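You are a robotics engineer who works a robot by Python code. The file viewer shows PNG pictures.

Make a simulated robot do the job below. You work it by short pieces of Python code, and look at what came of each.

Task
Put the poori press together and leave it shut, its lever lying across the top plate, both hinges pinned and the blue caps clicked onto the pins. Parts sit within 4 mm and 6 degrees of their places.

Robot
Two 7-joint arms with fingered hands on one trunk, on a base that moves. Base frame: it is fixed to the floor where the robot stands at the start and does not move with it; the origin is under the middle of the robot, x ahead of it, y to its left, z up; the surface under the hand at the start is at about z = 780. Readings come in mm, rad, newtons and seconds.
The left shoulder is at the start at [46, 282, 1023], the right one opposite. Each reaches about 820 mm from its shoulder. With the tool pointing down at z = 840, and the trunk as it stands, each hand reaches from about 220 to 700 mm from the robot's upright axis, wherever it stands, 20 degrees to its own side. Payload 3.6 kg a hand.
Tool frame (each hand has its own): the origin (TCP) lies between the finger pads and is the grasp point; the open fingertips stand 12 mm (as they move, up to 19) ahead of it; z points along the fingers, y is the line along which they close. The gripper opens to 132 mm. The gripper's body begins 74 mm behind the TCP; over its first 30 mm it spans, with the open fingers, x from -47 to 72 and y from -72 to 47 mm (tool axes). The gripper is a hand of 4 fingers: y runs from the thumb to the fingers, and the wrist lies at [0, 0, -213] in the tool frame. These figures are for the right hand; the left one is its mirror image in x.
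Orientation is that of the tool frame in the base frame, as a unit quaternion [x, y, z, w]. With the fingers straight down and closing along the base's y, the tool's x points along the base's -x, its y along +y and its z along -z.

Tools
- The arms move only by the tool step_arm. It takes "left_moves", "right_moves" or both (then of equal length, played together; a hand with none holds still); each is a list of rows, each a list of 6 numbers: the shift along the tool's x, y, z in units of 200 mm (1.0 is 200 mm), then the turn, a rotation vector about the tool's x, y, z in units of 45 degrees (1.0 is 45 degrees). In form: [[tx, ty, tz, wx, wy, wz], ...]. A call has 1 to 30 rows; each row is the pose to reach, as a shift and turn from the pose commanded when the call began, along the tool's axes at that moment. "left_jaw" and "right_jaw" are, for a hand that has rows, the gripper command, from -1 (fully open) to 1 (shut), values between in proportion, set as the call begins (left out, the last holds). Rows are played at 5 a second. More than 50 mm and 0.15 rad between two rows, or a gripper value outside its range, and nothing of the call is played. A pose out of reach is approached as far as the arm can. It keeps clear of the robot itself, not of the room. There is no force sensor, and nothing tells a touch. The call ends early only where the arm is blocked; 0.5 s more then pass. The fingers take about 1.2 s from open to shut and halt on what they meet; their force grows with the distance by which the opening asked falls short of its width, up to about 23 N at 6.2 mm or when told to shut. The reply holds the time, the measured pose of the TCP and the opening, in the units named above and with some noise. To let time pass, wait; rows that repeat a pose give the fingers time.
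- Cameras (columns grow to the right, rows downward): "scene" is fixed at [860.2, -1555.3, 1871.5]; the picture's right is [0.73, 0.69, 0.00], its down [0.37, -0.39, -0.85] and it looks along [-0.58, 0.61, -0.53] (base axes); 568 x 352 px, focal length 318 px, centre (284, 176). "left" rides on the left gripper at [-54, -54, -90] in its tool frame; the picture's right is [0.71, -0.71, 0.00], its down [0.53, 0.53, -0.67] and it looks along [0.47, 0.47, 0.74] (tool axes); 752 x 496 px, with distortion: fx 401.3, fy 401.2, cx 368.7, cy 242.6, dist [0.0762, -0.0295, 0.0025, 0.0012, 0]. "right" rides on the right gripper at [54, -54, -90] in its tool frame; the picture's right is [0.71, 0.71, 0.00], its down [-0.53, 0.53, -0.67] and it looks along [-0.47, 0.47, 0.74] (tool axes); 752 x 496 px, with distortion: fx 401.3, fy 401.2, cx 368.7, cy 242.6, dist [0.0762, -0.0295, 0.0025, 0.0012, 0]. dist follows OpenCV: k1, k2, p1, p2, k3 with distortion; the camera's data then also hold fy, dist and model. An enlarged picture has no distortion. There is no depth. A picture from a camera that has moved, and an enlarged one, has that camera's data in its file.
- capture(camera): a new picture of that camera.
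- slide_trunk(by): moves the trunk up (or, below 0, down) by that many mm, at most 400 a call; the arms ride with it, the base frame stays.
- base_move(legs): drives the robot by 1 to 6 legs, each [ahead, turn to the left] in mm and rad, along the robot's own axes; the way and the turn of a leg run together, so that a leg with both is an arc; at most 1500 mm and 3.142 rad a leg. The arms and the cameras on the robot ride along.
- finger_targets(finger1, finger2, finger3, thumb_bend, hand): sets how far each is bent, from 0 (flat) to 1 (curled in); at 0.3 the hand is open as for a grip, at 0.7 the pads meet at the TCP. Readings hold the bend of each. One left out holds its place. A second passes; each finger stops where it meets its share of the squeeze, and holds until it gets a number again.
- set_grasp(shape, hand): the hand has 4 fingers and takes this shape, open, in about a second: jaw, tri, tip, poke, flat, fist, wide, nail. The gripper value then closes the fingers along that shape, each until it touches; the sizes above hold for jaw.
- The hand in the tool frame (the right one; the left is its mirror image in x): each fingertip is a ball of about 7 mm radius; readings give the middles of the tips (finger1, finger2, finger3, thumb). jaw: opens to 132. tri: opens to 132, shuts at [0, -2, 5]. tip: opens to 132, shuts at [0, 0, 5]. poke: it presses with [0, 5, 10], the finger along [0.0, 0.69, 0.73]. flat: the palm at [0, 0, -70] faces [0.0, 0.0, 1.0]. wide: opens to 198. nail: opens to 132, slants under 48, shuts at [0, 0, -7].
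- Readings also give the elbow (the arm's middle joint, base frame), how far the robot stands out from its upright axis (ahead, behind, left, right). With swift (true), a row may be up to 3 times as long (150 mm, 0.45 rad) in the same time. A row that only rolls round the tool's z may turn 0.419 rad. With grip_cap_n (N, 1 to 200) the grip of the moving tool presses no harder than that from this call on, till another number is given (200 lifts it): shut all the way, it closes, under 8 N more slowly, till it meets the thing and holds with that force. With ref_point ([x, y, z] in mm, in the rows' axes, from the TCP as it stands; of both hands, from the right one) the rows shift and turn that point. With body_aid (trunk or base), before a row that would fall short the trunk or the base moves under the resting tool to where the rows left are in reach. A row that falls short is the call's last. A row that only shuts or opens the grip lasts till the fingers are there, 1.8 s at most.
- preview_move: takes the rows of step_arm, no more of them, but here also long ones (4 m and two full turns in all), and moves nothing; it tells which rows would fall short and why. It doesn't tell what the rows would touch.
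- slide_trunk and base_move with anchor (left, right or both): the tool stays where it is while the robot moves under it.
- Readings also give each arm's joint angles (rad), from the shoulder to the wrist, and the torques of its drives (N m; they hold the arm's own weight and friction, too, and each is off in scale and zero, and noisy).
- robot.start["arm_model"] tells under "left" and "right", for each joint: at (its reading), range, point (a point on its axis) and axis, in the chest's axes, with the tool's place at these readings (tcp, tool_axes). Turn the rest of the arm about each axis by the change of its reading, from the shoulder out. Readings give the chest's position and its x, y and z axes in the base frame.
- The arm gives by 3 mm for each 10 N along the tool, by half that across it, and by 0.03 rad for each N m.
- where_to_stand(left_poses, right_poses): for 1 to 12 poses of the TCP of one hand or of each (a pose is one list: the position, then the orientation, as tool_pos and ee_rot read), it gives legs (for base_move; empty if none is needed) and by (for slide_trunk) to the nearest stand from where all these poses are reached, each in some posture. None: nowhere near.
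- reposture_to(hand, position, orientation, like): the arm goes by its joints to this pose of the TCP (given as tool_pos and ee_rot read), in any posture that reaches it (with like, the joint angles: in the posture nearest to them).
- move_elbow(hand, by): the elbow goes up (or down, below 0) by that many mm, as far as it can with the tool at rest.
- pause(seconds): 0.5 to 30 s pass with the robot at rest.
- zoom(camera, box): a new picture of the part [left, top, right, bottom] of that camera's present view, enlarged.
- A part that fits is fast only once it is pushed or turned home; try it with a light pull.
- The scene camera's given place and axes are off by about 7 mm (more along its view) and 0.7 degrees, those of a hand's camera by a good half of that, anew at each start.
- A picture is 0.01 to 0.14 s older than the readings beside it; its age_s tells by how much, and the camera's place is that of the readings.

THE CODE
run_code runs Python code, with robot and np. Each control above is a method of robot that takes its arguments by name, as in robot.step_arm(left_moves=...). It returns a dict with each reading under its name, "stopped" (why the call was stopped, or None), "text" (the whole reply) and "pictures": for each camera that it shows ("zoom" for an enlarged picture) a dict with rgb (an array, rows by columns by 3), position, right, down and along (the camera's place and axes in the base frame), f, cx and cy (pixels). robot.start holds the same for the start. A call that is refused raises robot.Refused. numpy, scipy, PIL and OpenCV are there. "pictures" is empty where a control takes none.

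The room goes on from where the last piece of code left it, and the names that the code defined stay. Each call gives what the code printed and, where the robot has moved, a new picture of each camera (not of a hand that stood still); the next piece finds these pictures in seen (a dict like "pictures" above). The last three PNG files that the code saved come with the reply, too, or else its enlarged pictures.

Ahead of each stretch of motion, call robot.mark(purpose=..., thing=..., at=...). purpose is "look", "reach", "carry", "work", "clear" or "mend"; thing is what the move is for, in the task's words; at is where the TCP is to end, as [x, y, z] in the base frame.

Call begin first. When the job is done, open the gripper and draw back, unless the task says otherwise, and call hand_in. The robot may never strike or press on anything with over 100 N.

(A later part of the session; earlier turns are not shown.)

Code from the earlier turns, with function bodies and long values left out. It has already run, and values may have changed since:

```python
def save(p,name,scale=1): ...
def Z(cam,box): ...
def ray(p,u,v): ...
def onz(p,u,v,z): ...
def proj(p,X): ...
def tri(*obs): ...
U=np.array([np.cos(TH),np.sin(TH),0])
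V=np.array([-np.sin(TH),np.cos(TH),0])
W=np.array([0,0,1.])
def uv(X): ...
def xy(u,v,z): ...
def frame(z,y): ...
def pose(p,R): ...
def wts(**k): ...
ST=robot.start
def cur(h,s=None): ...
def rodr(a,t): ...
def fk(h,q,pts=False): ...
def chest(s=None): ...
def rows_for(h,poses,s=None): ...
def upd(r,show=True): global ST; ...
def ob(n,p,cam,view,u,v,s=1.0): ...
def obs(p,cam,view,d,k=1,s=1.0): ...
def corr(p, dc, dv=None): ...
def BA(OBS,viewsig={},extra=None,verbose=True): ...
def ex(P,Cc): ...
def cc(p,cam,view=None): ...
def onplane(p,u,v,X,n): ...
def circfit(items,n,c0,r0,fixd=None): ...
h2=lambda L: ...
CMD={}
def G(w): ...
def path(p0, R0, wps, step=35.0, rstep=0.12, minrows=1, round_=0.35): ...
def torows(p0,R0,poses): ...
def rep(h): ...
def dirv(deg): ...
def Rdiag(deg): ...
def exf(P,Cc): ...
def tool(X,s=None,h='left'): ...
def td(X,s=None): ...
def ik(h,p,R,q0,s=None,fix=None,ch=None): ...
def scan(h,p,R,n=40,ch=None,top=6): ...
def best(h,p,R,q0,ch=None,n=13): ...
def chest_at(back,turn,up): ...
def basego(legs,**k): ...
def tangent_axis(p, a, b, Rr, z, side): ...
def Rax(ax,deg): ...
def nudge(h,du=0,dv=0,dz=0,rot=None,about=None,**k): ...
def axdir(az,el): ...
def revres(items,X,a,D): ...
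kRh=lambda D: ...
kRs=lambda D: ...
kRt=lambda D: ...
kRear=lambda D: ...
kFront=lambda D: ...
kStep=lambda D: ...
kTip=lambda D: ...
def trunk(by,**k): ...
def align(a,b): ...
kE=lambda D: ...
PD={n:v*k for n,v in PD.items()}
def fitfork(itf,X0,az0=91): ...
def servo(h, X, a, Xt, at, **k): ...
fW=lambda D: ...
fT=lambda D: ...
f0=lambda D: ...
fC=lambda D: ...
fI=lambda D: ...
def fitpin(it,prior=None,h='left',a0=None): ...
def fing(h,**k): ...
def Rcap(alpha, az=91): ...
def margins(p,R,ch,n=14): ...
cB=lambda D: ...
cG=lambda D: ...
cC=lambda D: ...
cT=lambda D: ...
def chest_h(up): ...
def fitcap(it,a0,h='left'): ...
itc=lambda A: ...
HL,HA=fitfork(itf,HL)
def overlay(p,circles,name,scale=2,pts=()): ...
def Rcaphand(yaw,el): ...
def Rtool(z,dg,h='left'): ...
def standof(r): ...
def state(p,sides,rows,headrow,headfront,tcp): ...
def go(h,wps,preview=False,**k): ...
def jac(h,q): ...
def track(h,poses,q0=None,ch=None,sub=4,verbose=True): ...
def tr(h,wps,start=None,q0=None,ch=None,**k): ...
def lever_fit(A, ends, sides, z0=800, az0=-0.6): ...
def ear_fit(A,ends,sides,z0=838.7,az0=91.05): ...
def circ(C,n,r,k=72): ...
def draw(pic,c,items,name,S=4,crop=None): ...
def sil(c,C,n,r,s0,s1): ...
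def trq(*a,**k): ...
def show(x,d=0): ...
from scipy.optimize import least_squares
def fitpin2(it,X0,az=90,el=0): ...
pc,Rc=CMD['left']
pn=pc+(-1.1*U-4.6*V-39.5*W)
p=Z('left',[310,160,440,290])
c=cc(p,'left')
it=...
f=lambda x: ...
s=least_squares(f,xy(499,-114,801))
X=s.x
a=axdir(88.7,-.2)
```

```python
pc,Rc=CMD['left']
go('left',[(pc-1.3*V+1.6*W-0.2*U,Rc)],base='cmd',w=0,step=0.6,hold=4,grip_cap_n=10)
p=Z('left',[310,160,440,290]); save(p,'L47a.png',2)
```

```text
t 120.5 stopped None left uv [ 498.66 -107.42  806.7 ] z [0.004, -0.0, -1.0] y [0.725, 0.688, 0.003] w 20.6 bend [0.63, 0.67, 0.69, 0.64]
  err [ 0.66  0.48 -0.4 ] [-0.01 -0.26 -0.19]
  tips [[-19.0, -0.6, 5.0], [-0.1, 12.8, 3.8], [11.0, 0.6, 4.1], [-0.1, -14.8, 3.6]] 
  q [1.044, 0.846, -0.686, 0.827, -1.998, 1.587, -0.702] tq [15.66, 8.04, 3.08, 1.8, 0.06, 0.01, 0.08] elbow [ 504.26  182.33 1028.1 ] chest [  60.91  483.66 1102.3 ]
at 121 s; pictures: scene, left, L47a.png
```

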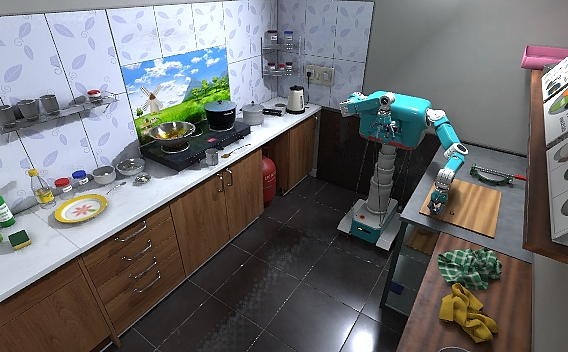

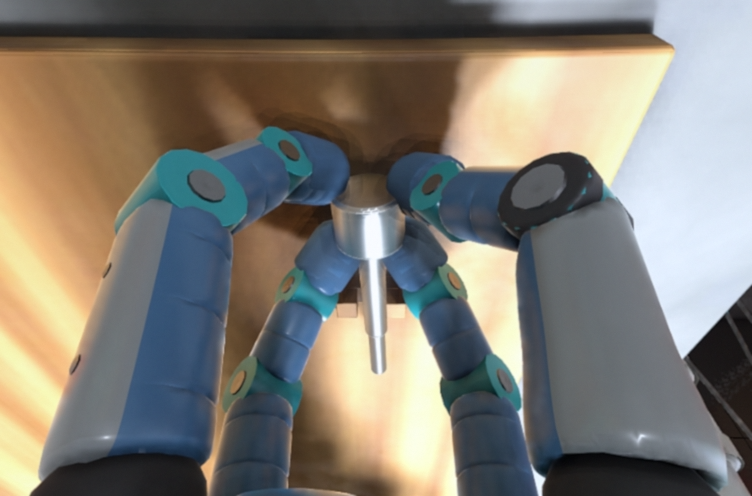

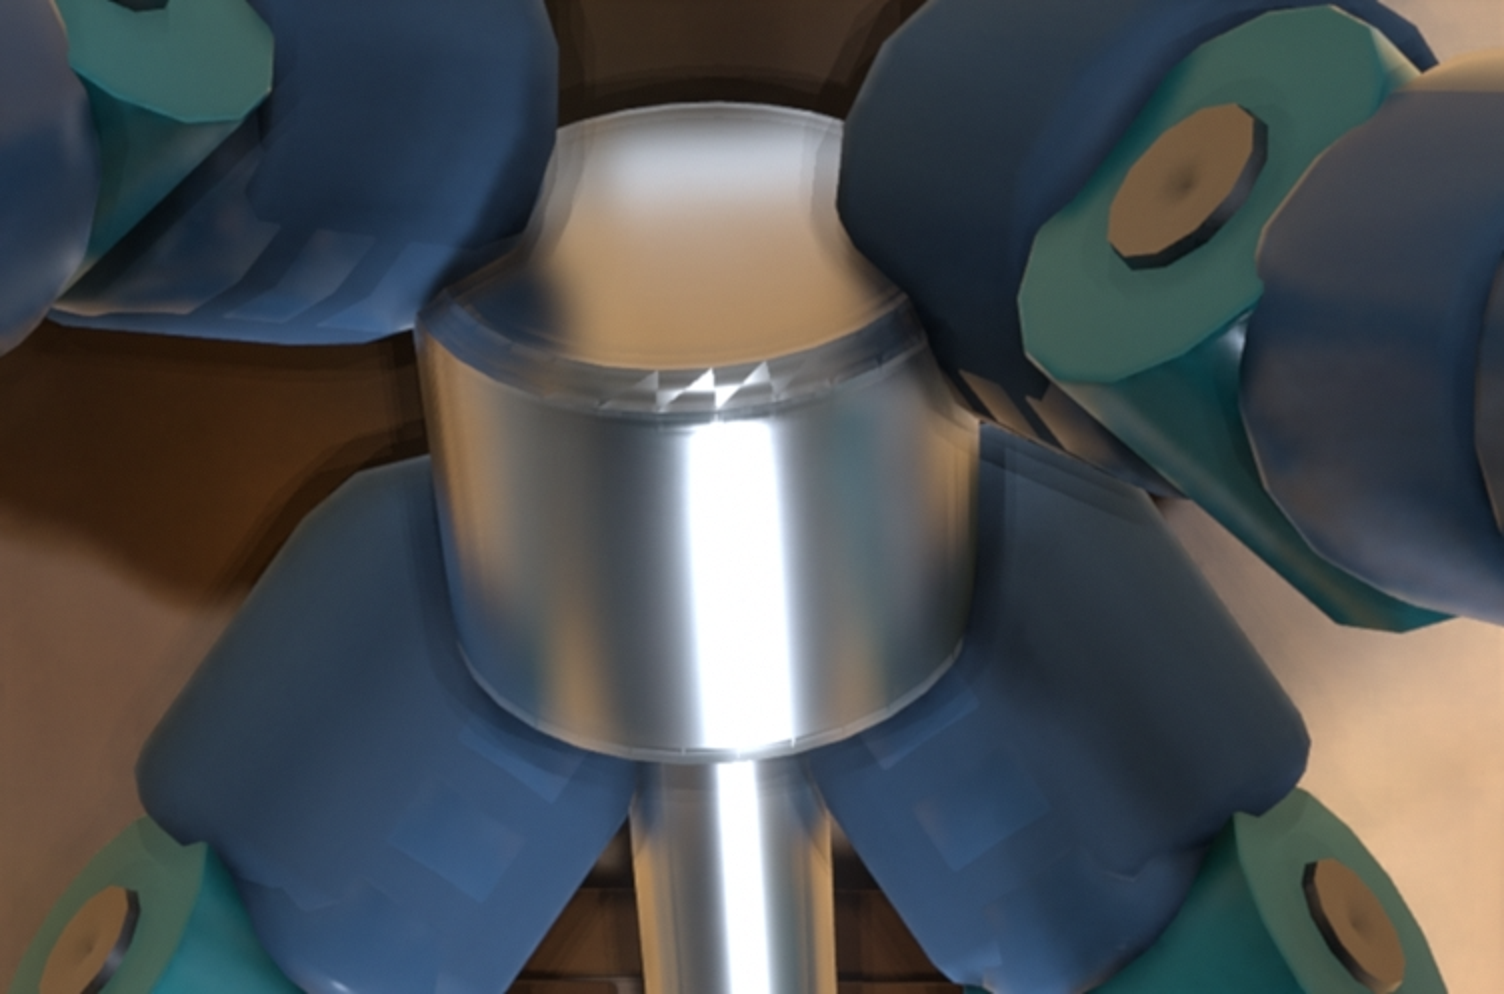

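```python
p47a=p
p47b=Z('left',[310,260,440,390]); save(p47b,'L47b.png',2)
```

```text
at 121 s; pictures: L47b.png
```

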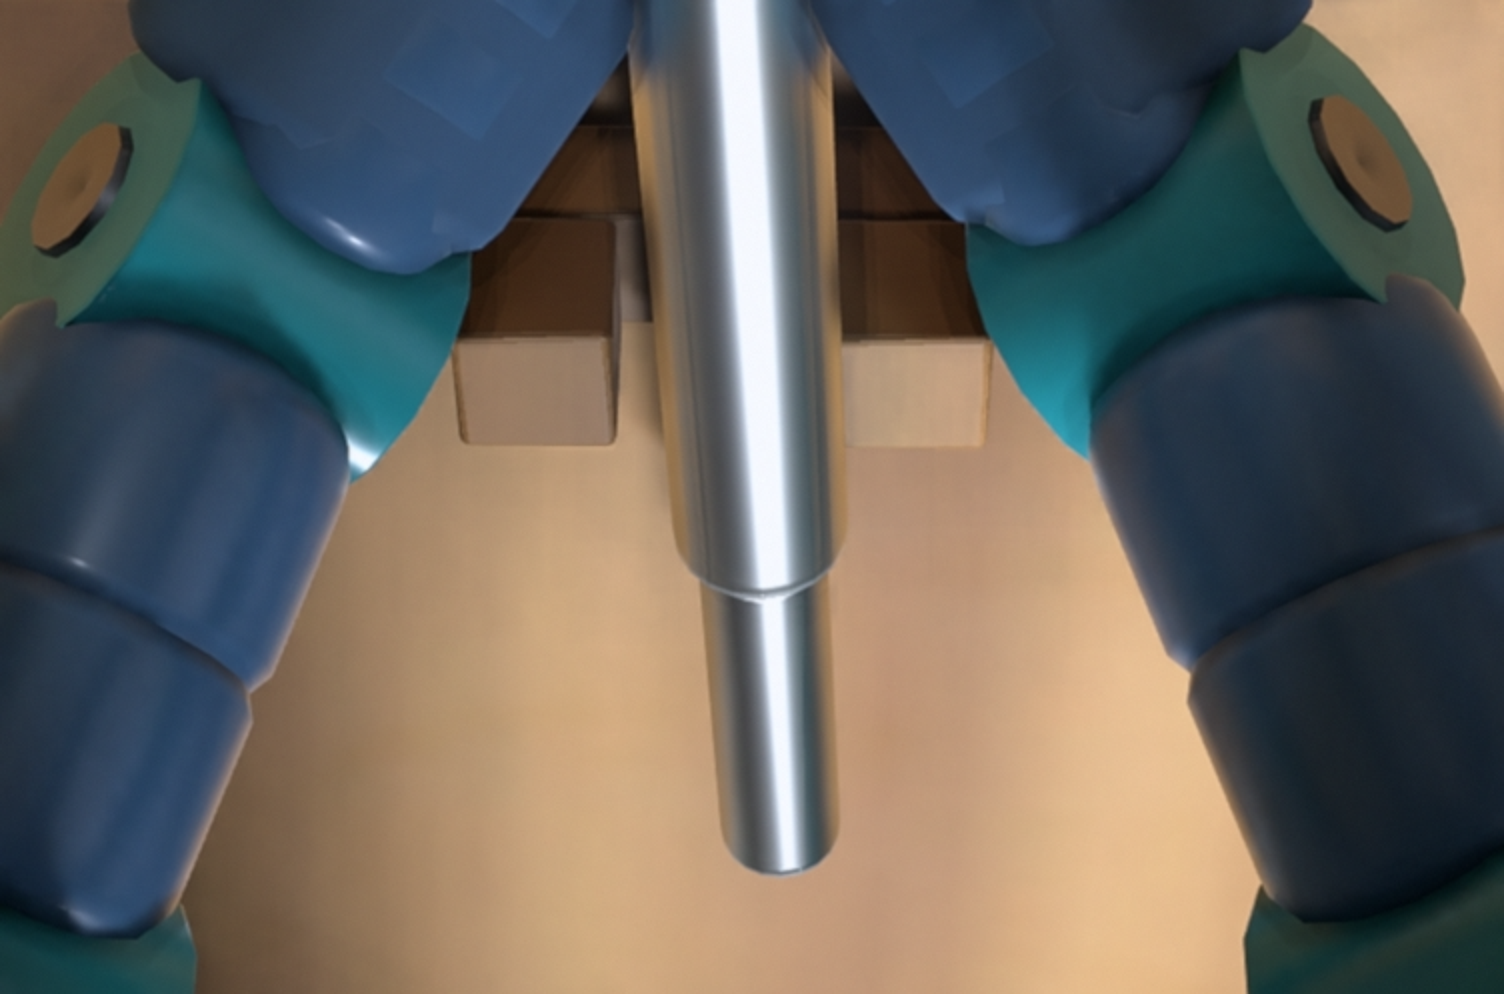

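```python
ca=cc(p47a,'left'); cb=cc(p47b,'left')
it=[(ca,'rim',kRear,[(715,102),(690,369)]),
    (ca,'side',kRh,[(416,330),(455,620),(980,430),(968,620)]),
    (ca,'rim',kFront,[(730,762)]),
    (cb,'side',kRs,[(632,90),(833,90),(672,510),(846,510)]),
    (cb,'rim',kStep,[(765,600)]),
    (cb,'side',kRt,[(703,620),(830,620),(721,820),(839,820)]),
    (cb,'rim',kTip,[(782,876)])]
Xp,ap=fitpin2(it,xy(499,-114,803),88.7,3)
print(td(Xp+PD['L']*ap))
```

```text
rear [ 500.37 -118.41  803.24] az,el [91.56  4.11] tip [498.23 -39.78 808.9 ] head c [ 500.15 -110.28  803.82] in hand [-2.82 -1.55  2.89] res 0.39
[67.61  2.19 -2.21]
at 121 s; pictures: none, as the robot has not moved
```

```python
pm,Rm=cur('left')[:2]
HT=xy(619.2,444.5,838.7)
def handfor(X,a,Xt,at,pm,Rm):
    Q=align(a,at); return Xt+Q@(pm-X),Q@Rm
tip=Xp+PD['L']*ap
pT,RT=handfor(tip,ap,HT-14*HA,HA,pm,Rm); print(uv(pT))
pc,Rc=CMD['left']
for mid in [(700,150,890),(660,150,890),(740,200,890),(620,150,890),(720,250,880)]:
    wps=[(pc+45*W,Rc),(xy(570,-40,875),Rc),(xy(*mid),RT),(pT-45*HA+12*W,RT),(pT,RT),(pT+82*HA,RT)]
    r,s=trq('left',wps);print(mid,s.strip())
```

```text
[619.31 362.87 841.36]
(700, 150, 890) track: end [-1.15  0.61  1.04  2.36 -1.81  1.59 -1.12] err 0.0 max step 0.42 min margin 0.01 elbow end [ 504.  726. 1036.] elbow min z 1032 max v 726
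(660, 150, 890) track: end [-1.15  0.62  1.03  2.36 -1.81  1.58 -1.12] err 0.0 max step 0.48 min margin 0.00 elbow end [ 504.  726. 1037.] elbow min z 1032 max v 726
(740, 200, 890) track: end [-1.15  0.61  1.04  2.36 -1.81  1.59 -1.12] err 0.0 max step 0.45 min margin 0.01 elbow end [ 504.  726. 1036.] elbow min z 1033 max v 726
(620, 150, 890) track: end [-1.15  0.61  1.04  2.36 -1.81  1.59 -1.12] err 0.0 max step 0.50 min margin 0.01 elbow end [ 504.  726. 1036.] elbow min z 1032 max v 726
(720, 250, 880) track: end [-1.15  0.61  1.04  2.36 -1.81  1.59 -1.12] err 0.0 max step 0.52 min margin 0.01 elbow end [ 504.  726. 1036.] elbow min z 1032 max v 726
at 121 s; pictures: none, as the robot has not moved
```

```python
print(ST['trunk travel left (down, up)'],ST['stands out'],ST['robot x, y, heading'])
ch0=chest()
for up in (0,60,120,180):
  for back in (0,100,150):
    hd=ST['robot x, y, heading'][2]; d=-back*np.array([np.cos(hd),np.sin(hd),0])+up*W
    ch=(ch0[0]+d,ch0[1])
    st=(pc+d,Rc)
    z0=pc[2]+up
    wps=([(pc+d+45*W,Rc)] if up==0 else [])+[(xy(640,100+back*.5,max(885,(z0+860)/2)),RT),(pT-45*HA+12*W,RT),(pT,RT),(pT+82*HA,RT)]
    r,s=trq('left',wps,start=st,ch=ch);print(up,back,s.strip())
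```

```text
[-380.0, 296.0] [691.0, 253.0, 534.0, 349.0] [-33.8, 494.7, -1.414]
0 0 track: end [-1.14  0.61  1.04  2.36 -1.81  1.59 -1.12] err 0.0 max step 0.40 min margin 0.01 elbow end [ 504.  726. 1035.] elbow min z 1033 max v 726
0 100 track: end [-1.11  1.04  0.89  2.29 -1.77  1.42 -0.78] err 0.0 max step 0.45 min margin 0.04 elbow end [ 600.  748. 1082.] elbow min z 1033 max v 748
0 150 track: end [-1.01  1.21  0.8   2.22 -1.74  1.39 -0.67] err 0.0 max step 0.37 min margin 0.15 elbow end [ 631.  747. 1090.] elbow min z 1033 max v 747
60 0 track: end [-1.14  0.62  0.81  2.29 -1.96  1.41 -1.13] err 0.0 max step 0.40 min margin 0.01 elbow end [ 504.  724. 1090.] elbow min z 1081 max v 724
60 100 track: end [-1.14  1.14  0.65  2.22 -1.88  1.16 -0.73] err 0.0 max step 0.54 min margin 0.01 elbow end [ 612.  731. 1157.] elbow min z 1083 max v 731
60 150 track: end [-1.13  1.4   0.58  2.15 -1.8   1.03 -0.59] err 0.0 max step 0.49 min margin 0.02 elbow end [ 644.  714. 1191.] elbow min z 1084 max v 714
120 0 track: end [-1.15  0.71  0.58  2.17 -2.06  1.18 -1.09] err 0.0 max step 0.31 min margin 0.00 elbow end [ 523.  714. 1157.] elbow min z 1135 max v 714
120 100 track: end [-0.5   2.06 -0.77  2.15 -2.45  0.18  0.32] err 0.0 max step 0.33 min margin 0.21 elbow end [ 633.  509. 1339.] elbow min z 1135 max v 550
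120 150 track: end [-0.89  2.07 -0.26  2.06 -1.93  0.24 -0.1 ] err 0.0 max step 0.37 min margin 0.18 elbow end [ 633.  541. 1331.] elbow min z 1136 max v 604
180 0 track: end [-1.14  1.7  -0.28  2.03 -2.85  0.23  0.39] err 0.0 max step 0.48 min margin 0.01 elbow end [ 649.  502. 1338.] elbow min z 1190 max v 533
180 100 track: end [-0.83  1.6  -0.23  1.99 -2.11  0.51 -0.31] err 0.0 max step 0.14 min margin 0.32 elbow end [ 656.  601. 1303.] elbow min z 1189 max v 601
180 150 track: end [-0.59  1.56 -0.31  1.94 -2.    0.65 -0.39] err 0.0 max step 0.13 min margin 0.43 elbow end [ 660.  637. 1279.] elbow min z 1188 max v 637
at 121 s; pictures: none, as the robot has not moved
```

```python
back=140;up=0
hd=ST['robot x, y, heading'][2]; d=-back*np.array([np.cos(hd),np.sin(hd),0])
ch=(ch0[0]+d,ch0[1])
r,s=trq('left',[(pc+55*W,Rc)]); q1=r[0]; print(s)
for mids in [[(620,120,865)],[(680,150,865)],[(720,200,865)],[(600,180,865)],[(700,250,865)],[(560,200,860)],[(660,120,865),(720,250,860)]]:
    wps=[(xy(*m),RT) for m in mids]+[(pT-30*HA+6*W,RT),(pT,RT)]
    r,s=trq('left',wps,start=(pc+d+55*W,Rc),q0=q1,ch=ch);print(mids,s.strip())
    r,s=trq('left',[(pT+82*HA,RT)],start=(pT,RT),q0=r[0],ch=ch,step=10);print('    ',s.strip())
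```

```text
track: end [ 1.1   0.89 -0.67  0.89 -1.97  1.69 -0.67] err 0.0 max step 0.04 min margin 0.32 elbow end [ 511.  180. 1052.] elbow min z 1036 max v 182

[(620, 120, 865)] track: end [-0.89  1.5   0.64  2.05 -1.64  1.25 -0.58] err 0.0 max step 0.69 min margin 0.26 elbow end [ 655.  656. 1126.] elbow min z 1047 max v 656
     track: end [-1.1   1.22  0.84  2.23 -1.73  1.33 -0.67] err 0.0 max step 0.03 min margin 0.06 elbow end [ 628.  745. 1106.] elbow min z 1106 max v 745
[(680, 150, 865)] track: end [-0.99  1.55  0.69  2.05 -1.61  1.18 -0.57] err 0.0 max step 0.82 min margin 0.16 elbow end [ 654.  651. 1144.] elbow min z 1049 max v 651
     track: end [-1.15  1.25  0.85  2.23 -1.71  1.28 -0.67] err 0.0 max step 0.04 min margin 0.00 elbow end [ 629.  742. 1119.] elbow min z 1119 max v 742
[(720, 200, 865)] track: end [-0.86  1.48  0.63  2.05 -1.65  1.28 -0.58] err 0.0 max step 0.38 min margin 0.29 elbow end [ 655.  658. 1120.] elbow min z 1047 max v 658
     track: end [-1.07  1.2   0.83  2.23 -1.73  1.35 -0.68] err 0.0 max step 0.03 min margin 0.08 elbow end [ 627.  746. 1100.] elbow min z 1100 max v 746
[(600, 180, 865)] track: end [-0.83  1.47  0.62  2.06 -1.67  1.3  -0.58] err 0.0 max step 0.54 min margin 0.31 elbow end [ 655.  659. 1113.] elbow min z 1042 max v 659
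     track: end [-1.05  1.19  0.83  2.23 -1.74  1.37 -0.68] err 0.0 max step 0.03 min margin 0.10 elbow end [ 627.  747. 1095.] elbow min z 1095 max v 747
[(700, 250, 865)] track: end [-0.86  1.48  0.63  2.05 -1.66  1.28 -0.58] err 0.0 max step 0.38 min margin 0.30 elbow end [ 655.  658. 1119.] elbow min z 1045 max v 658
     track: end [-1.07  1.2   0.83  2.23 -1.73  1.35 -0.68] err 0.0 max step 0.03 min margin 0.08 elbow end [ 627.  746. 1100.] elbow min z 1100 max v 746
[(560, 200, 860)] track: end [-0.8   1.44  0.61  2.06 -1.68  1.33 -0.58] err 0.0 max step 0.43 min margin 0.30 elbow end [ 655.  661. 1106.] elbow min z 1039 max v 661
     track: end [-1.03  1.18  0.82  2.24 -1.75  1.4  -0.69] err 0.0 max step 0.03 min margin 0.12 elbow end [ 626.  747. 1088.] elbow min z 1088 max v 747
[(660, 120, 865), (720, 250, 860)] track: end [-0.88  1.5   0.64  2.05 -1.65  1.26 -0.58] err 0.0 max step 0.53 min margin 0.27 elbow end [ 655.  656. 1124.] elbow min z 1050 max v 656
     track: end [-1.09  1.21  0.84  2.23 -1.73  1.34 -0.68] err 0.0 max step 0.03 min margin 0.06 elbow end [ 628.  745. 1105.] elbow min z 1105 max v 745
at 121 s; pictures: none, as the robot has not moved
```

```python
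pc,Rc=CMD['left']
robot.mark(purpose='carry',thing='second hinge pin',at=[float(x) for x in pT])
go('left',[(pc+55*W,Rc)],base='cmd',step=14)
basego([[-140,0]])
rep('left'); print(uv(np.r_[ST['robot x, y, heading'][:2],0]),np.degrees(ST['robot x, y, heading'][2])-11)
p48a=Z('left',[310,160,440,290]); save(p48a,'L48a.png',2)
p48b=Z('left',[310,260,440,390]); save(p48b,'L48b.png',2)
ps=Z('scene',[460,150,525,195]); save(ps,'S48.png',2)
```

```text
t 122.2 stopped None left uv [ 499.66 -105.99  860.7 ] z [0.004, -0.0, -1.0] y [0.723, 0.691, 0.003] w 21.8 bend [0.63, 0.67, 0.68, 0.63]
  err [ 1.66  1.91 -1.4 ] [-0.01 -0.26  0.02]
  tips [[-18.7, -0.8, 3.5], [-0.1, 12.8, 3.8], [11.0, 0.6, 4.1], [-0.1, -14.8, 3.6]] 
  q [1.091, 0.895, -0.634, 0.902, -1.998, 1.709, -0.674] tq [15.9, 8.69, 3.24, 1.37, -0.16, 0.0, 0.05] elbow [ 511.37  182.78 1049.6 ] chest [  60.79  483.59 1101.9 ]
base [-55.4, 632.3, -1.418] [ 66.27 631.25   0.  ] -92.24541534955073 None
t 124.1 stopped None left uv [509.2   33.76 860.5 ] z [0.004, -0.0, -1.0] y [0.721, 0.693, 0.003] w 21.1 bend [0.63, 0.67, 0.68, 0.64]
  err [ 8.55  4.21 -1.6 ] [-0.01 -0.26  0.36]
  tips [[-18.7, -0.8, 3.5], [-0.1, 12.8, 3.8], [11.0, 0.6, 4.1], [-0.1, -14.8, 3.6]] 
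  q [1.093, 0.894, -0.634, 0.897, -1.998, 1.707, -0.675] tq [15.72, 8.92, 3.35, 1.91, -0.13, 0.09, 0.07] elbow [ 513.83  319.63 1051.4 ] chest [  66.17  622.92 1102.1 ]
[ 66.27 631.25   0.  ] -92.24541534955073
at 124 s; pictures: scene, right, left, L48a.png, L48b.png, S48.png
```

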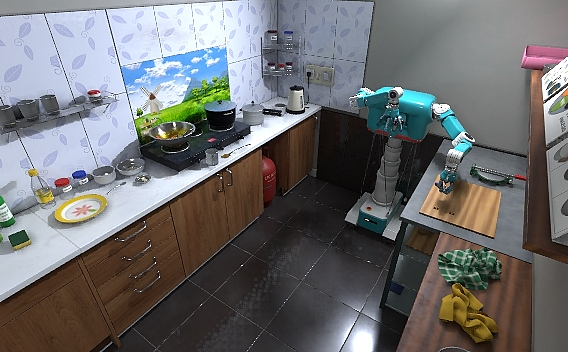

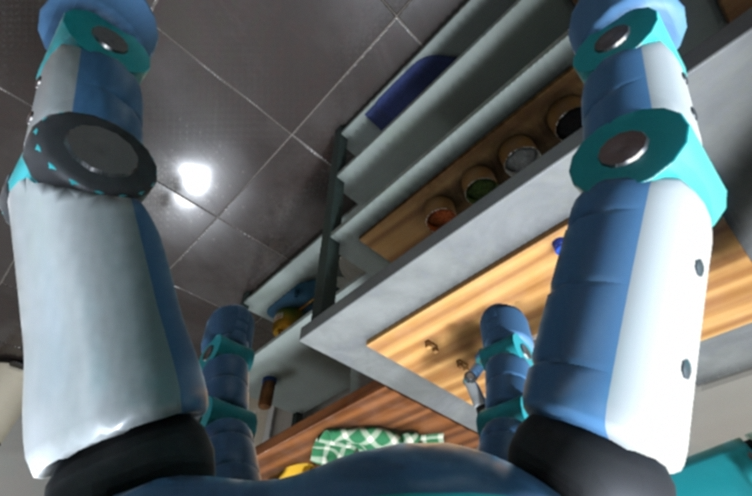

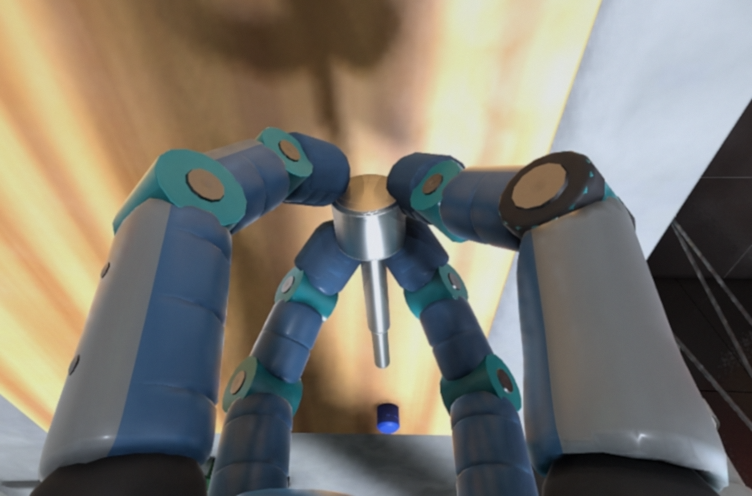

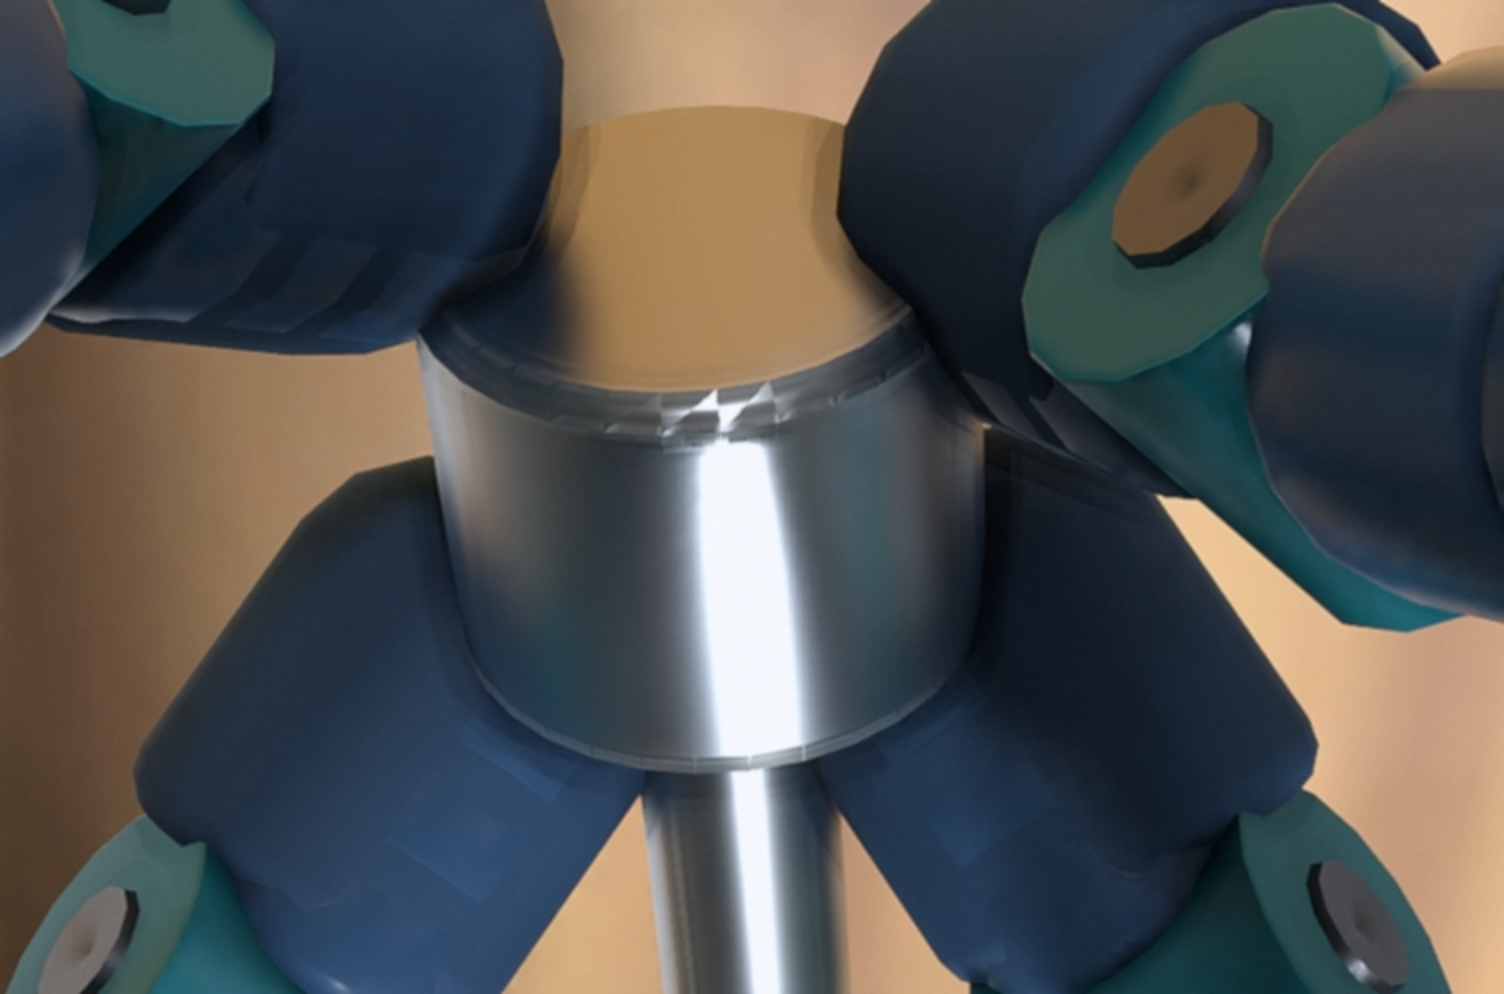

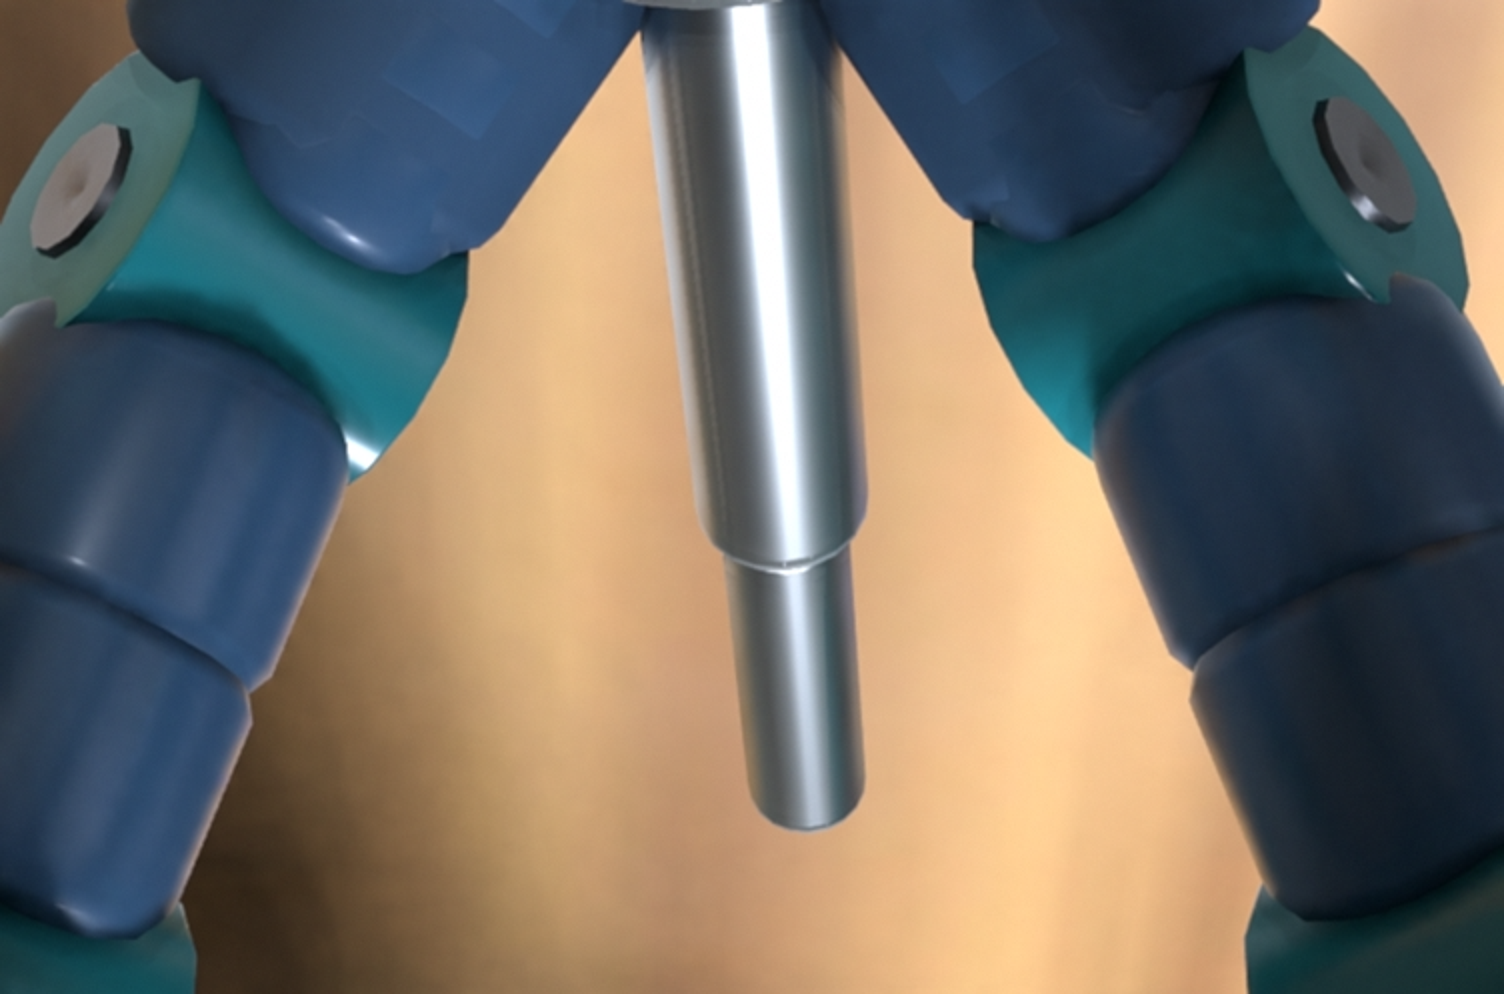

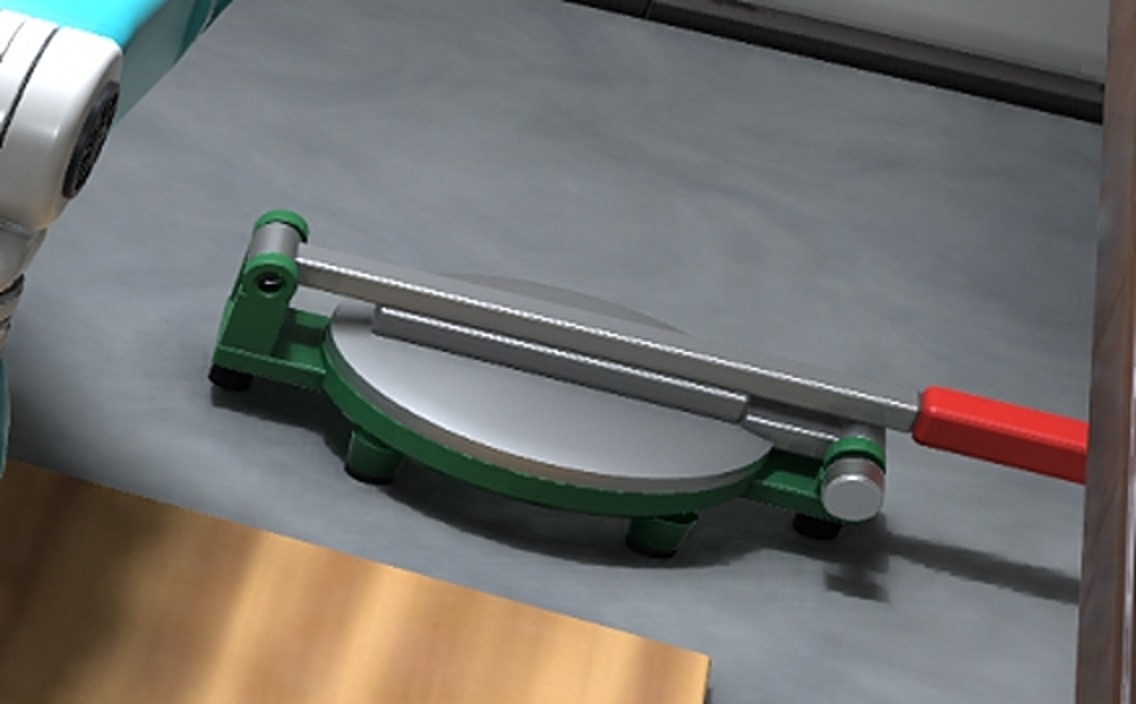

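```python
ca=cc(p48a,'left'); cb=cc(p48b,'left')
it=[(ca,'rim',kRear,[(715,106),(690,390)]),
    (ca,'side',kRh,[(419,345),(464,630),(985,435),(978,620)]),
    (ca,'rim',kFront,[(730,773)]),
    (cb,'side',kRs,[(643,50),(846,70),(696,490),(867,490)]),
    (cb,'rim',kStep,[(790,573)]),
    (cb,'side',kRt,[(727,590),(852,590),(748,780),(865,780)]),
    (cb,'rim',kTip,[(808,831)])]
pm,Rm=cur('left')[:2]
Xp,ap=fitpin2(it,pm-11*V-3*W,92,2)
tip=Xp+PD['L']*ap
pT,RT=handfor(tip,ap,HT-14*HA,HA,pm,Rm); print(uv(pT),td(tip))
wps=[(xy(590,210,860),RT),(pT-30*HA+5*W,RT),(pT,RT)]
r,s=trq('left',wps);print(s)
robot.mark(purpose='carry',thing='second hinge pin',at=[float(x) for x in pT])
go('left',wps,base='meas',step=28)
p49a=Z('left',[310,160,440,290]); save(p49a,'L49a.png',2)
p49b=Z('left',[310,310,440,455]); save(p49b,'L49b.png',2)
ps=Z('scene',[462,152,492,182]); save(ps,'S49.png',2)
```

```text
rear [507.87  22.37 858.57] az,el [92.61  1.78] tip [504.28 101.11 861.02] head c [507.5   30.51 858.82] in hand [-3.29  1.64  1.67] res 0.34
[622.56 363.06 840.28] [67.23  6.29 -0.55]
track: end [-0.73  1.45  0.56  2.03 -1.67  1.38 -0.61] err 0.0 max step 0.33 min margin 0.28 elbow end [ 657.  653. 1101.] elbow min z 1036 max v 653

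t 127.8 stopped None left uv [620.67 363.55 842.3 ] z [0.005, -0.028, -1.0] y [0.74, 0.672, -0.015] w 20.8 bend [0.63, 0.67, 0.68, 0.64]
  err [-1.89  0.49  2.02] [ 0.19 -0.02 -0.01]
  tips [[-18.7, -0.8, 3.5], [-0.1, 12.8, 3.8], [11.0, 0.6, 4.1], [-0.2, -14.0, 3.9]] 
  q [-0.714, 1.433, 0.564, 2.039, -1.677, 1.415, -0.602] tq [2.03, 9.74, 4.63, -0.42, -0.1, 0.06, 0.08] elbow [ 654.39  652.32 1096.  ] chest [  65.86  622.37 1104.4 ]
at 128 s; pictures: scene, left, L49a.png, L49b.png, S49.png
```

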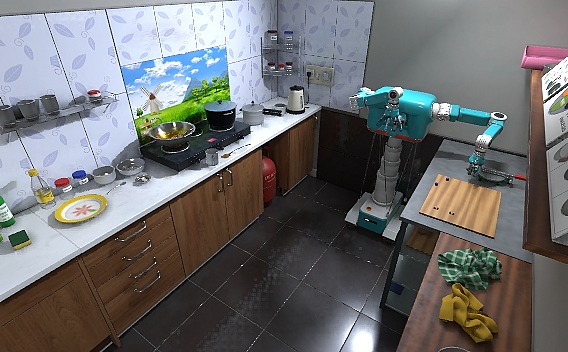

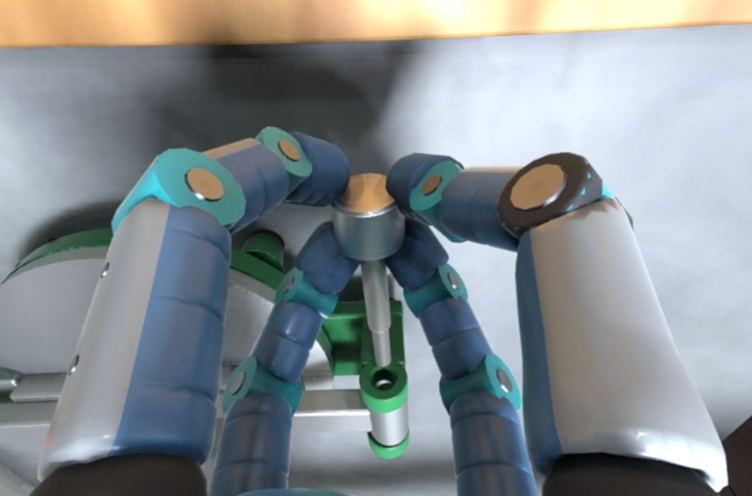

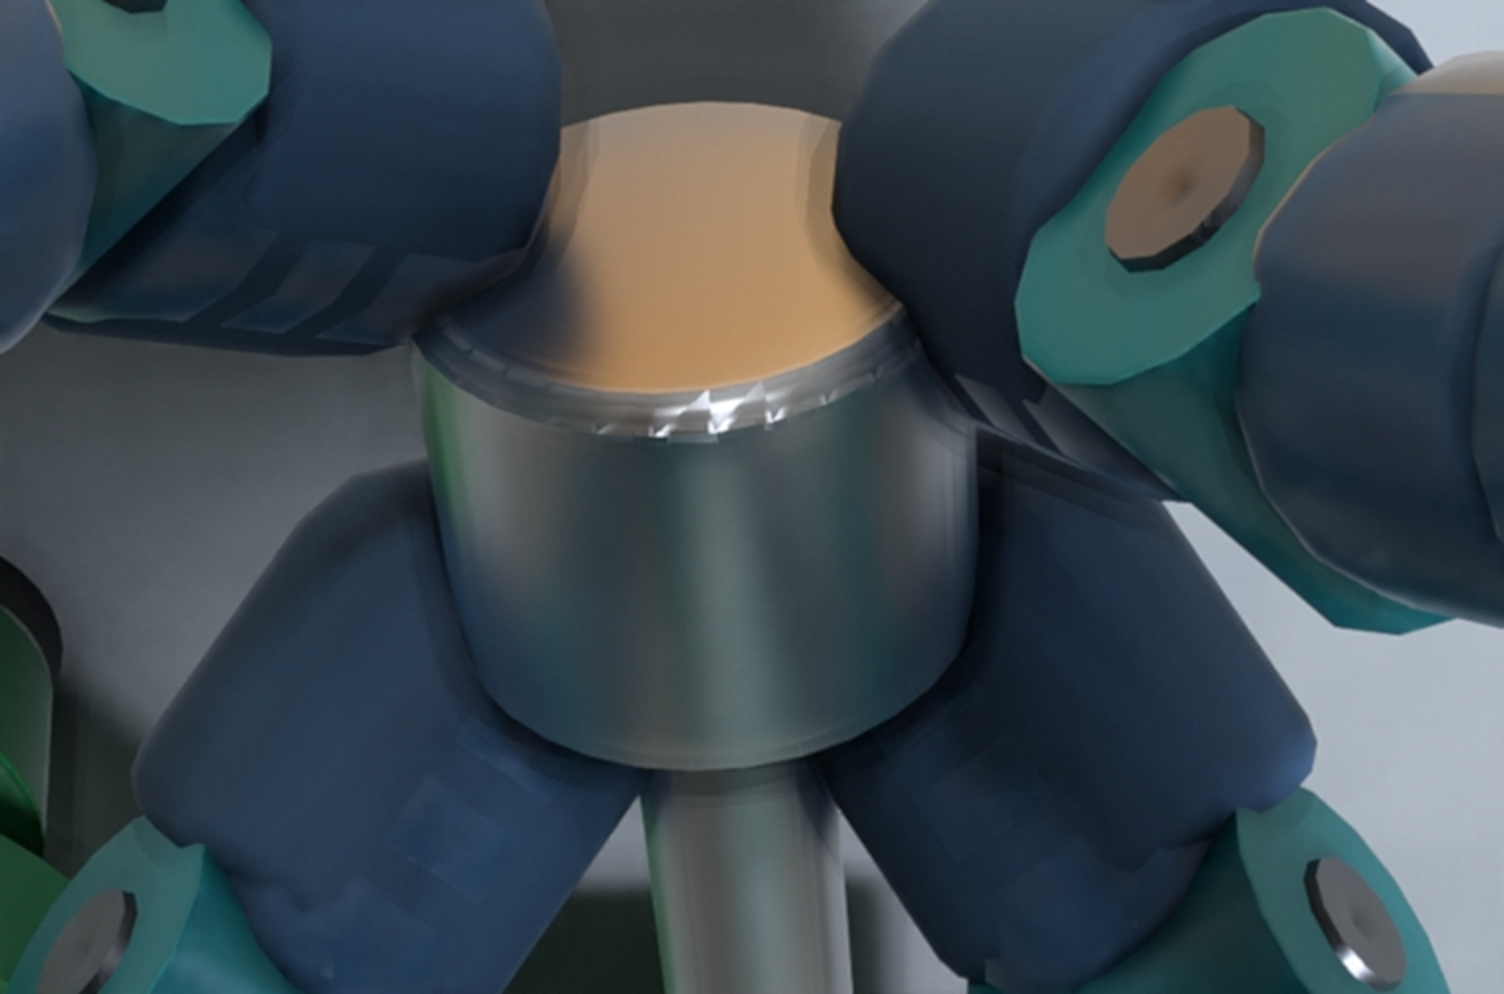

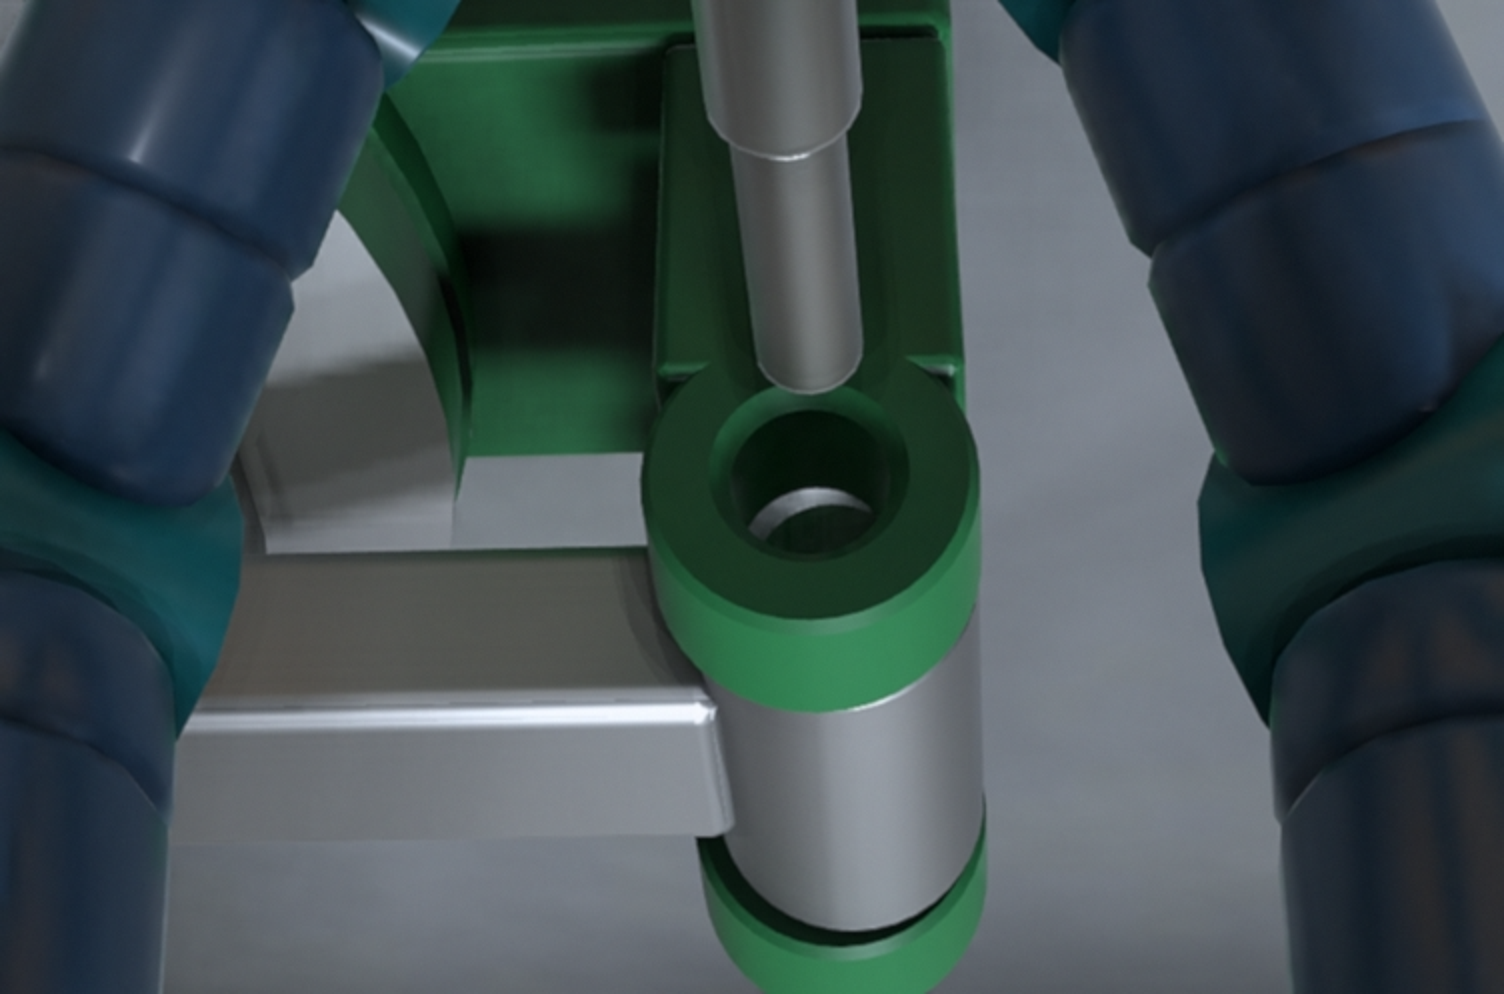

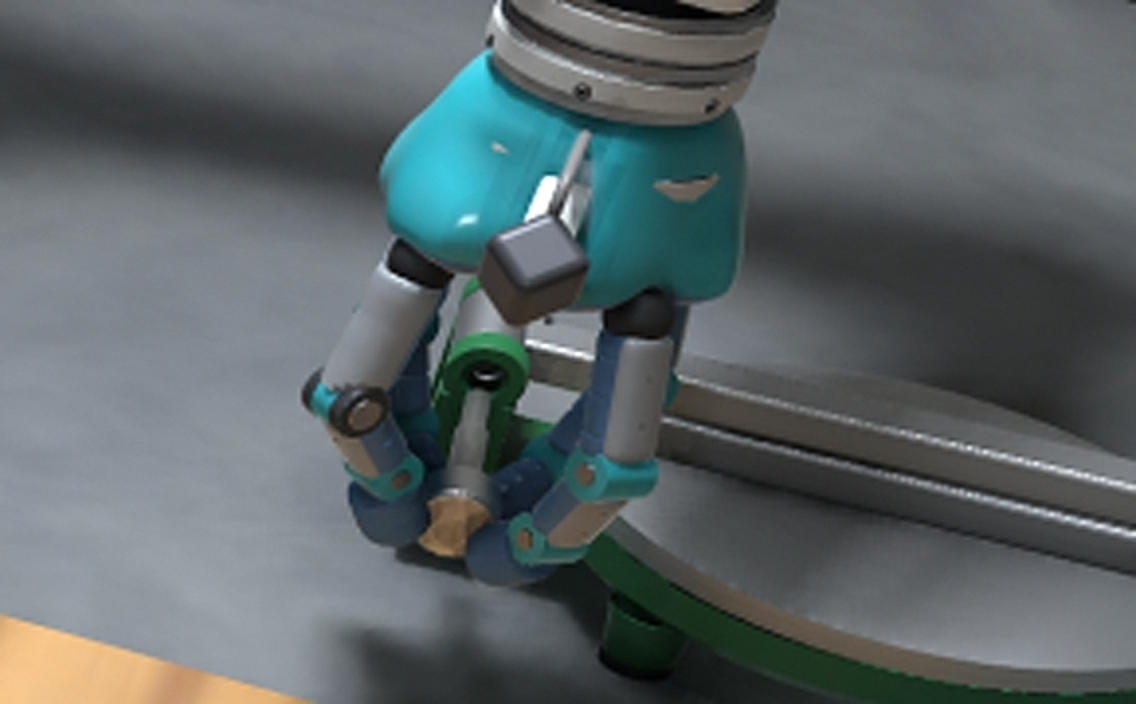

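```python
p49c=Z('left',[330,350,445,465]); save(p49c,'L49c.png',2)
ca=cc(p49a,'left'); cb=cc(p49b,'left')
it=[(ca,'rim',kRear,[(708,101),(680,392)]),
    (ca,'side',kRh,[(412,345),(459,630),(977,435),(972,610)]),
    (ca,'rim',kFront,[(715,770)]),
    (ca,'side',kRs,[(643,810),(843,830),(665,985),(853,985)]),
    (cb,'side',kRs,[(693,10),(857,10),(704,90),(862,90)]),
    (cb,'rim',kStep,[(790,160)]),
    (cb,'side',kRt,[(732,170),(849,170),(755,345),(862,345)]),
    (cb,'rim',kTip,[(812,393)])]
pm,Rm=cur('left')[:2]
Xp,ap=fitpin2(it,pm-11*V-3*W,92,0)
tip=Xp+PD['L']*ap
itf=[(cb,'side',kE,[(641,485),(979,480),(700,870),(987,860)]),
     (cb,'rim',f0,[(822,634)]),(cb,'rim',fT,[(825,712)]),(cb,'rim',fI,[(858,957)]),
     (cb,'rim',fC,[(710,470),(909,468),(808,384),(812,561)])]
r=fitfork(itf,HT); print(r)
```

```text
rear [621.34 352.94 840.15] az,el [91.55 -0.48] tip [619.21 431.77 839.49] head c [621.12 361.09 840.08] in hand [-2.37 -0.55  2.29] res 0.38
hole [619.63 445.29 838.57] 90.95479409681673 0.08
(array([523.28, 555.34, 838.57]), array([-0.21,  0.98,  0.  ]))
at 128 s; pictures: L49c.png
```

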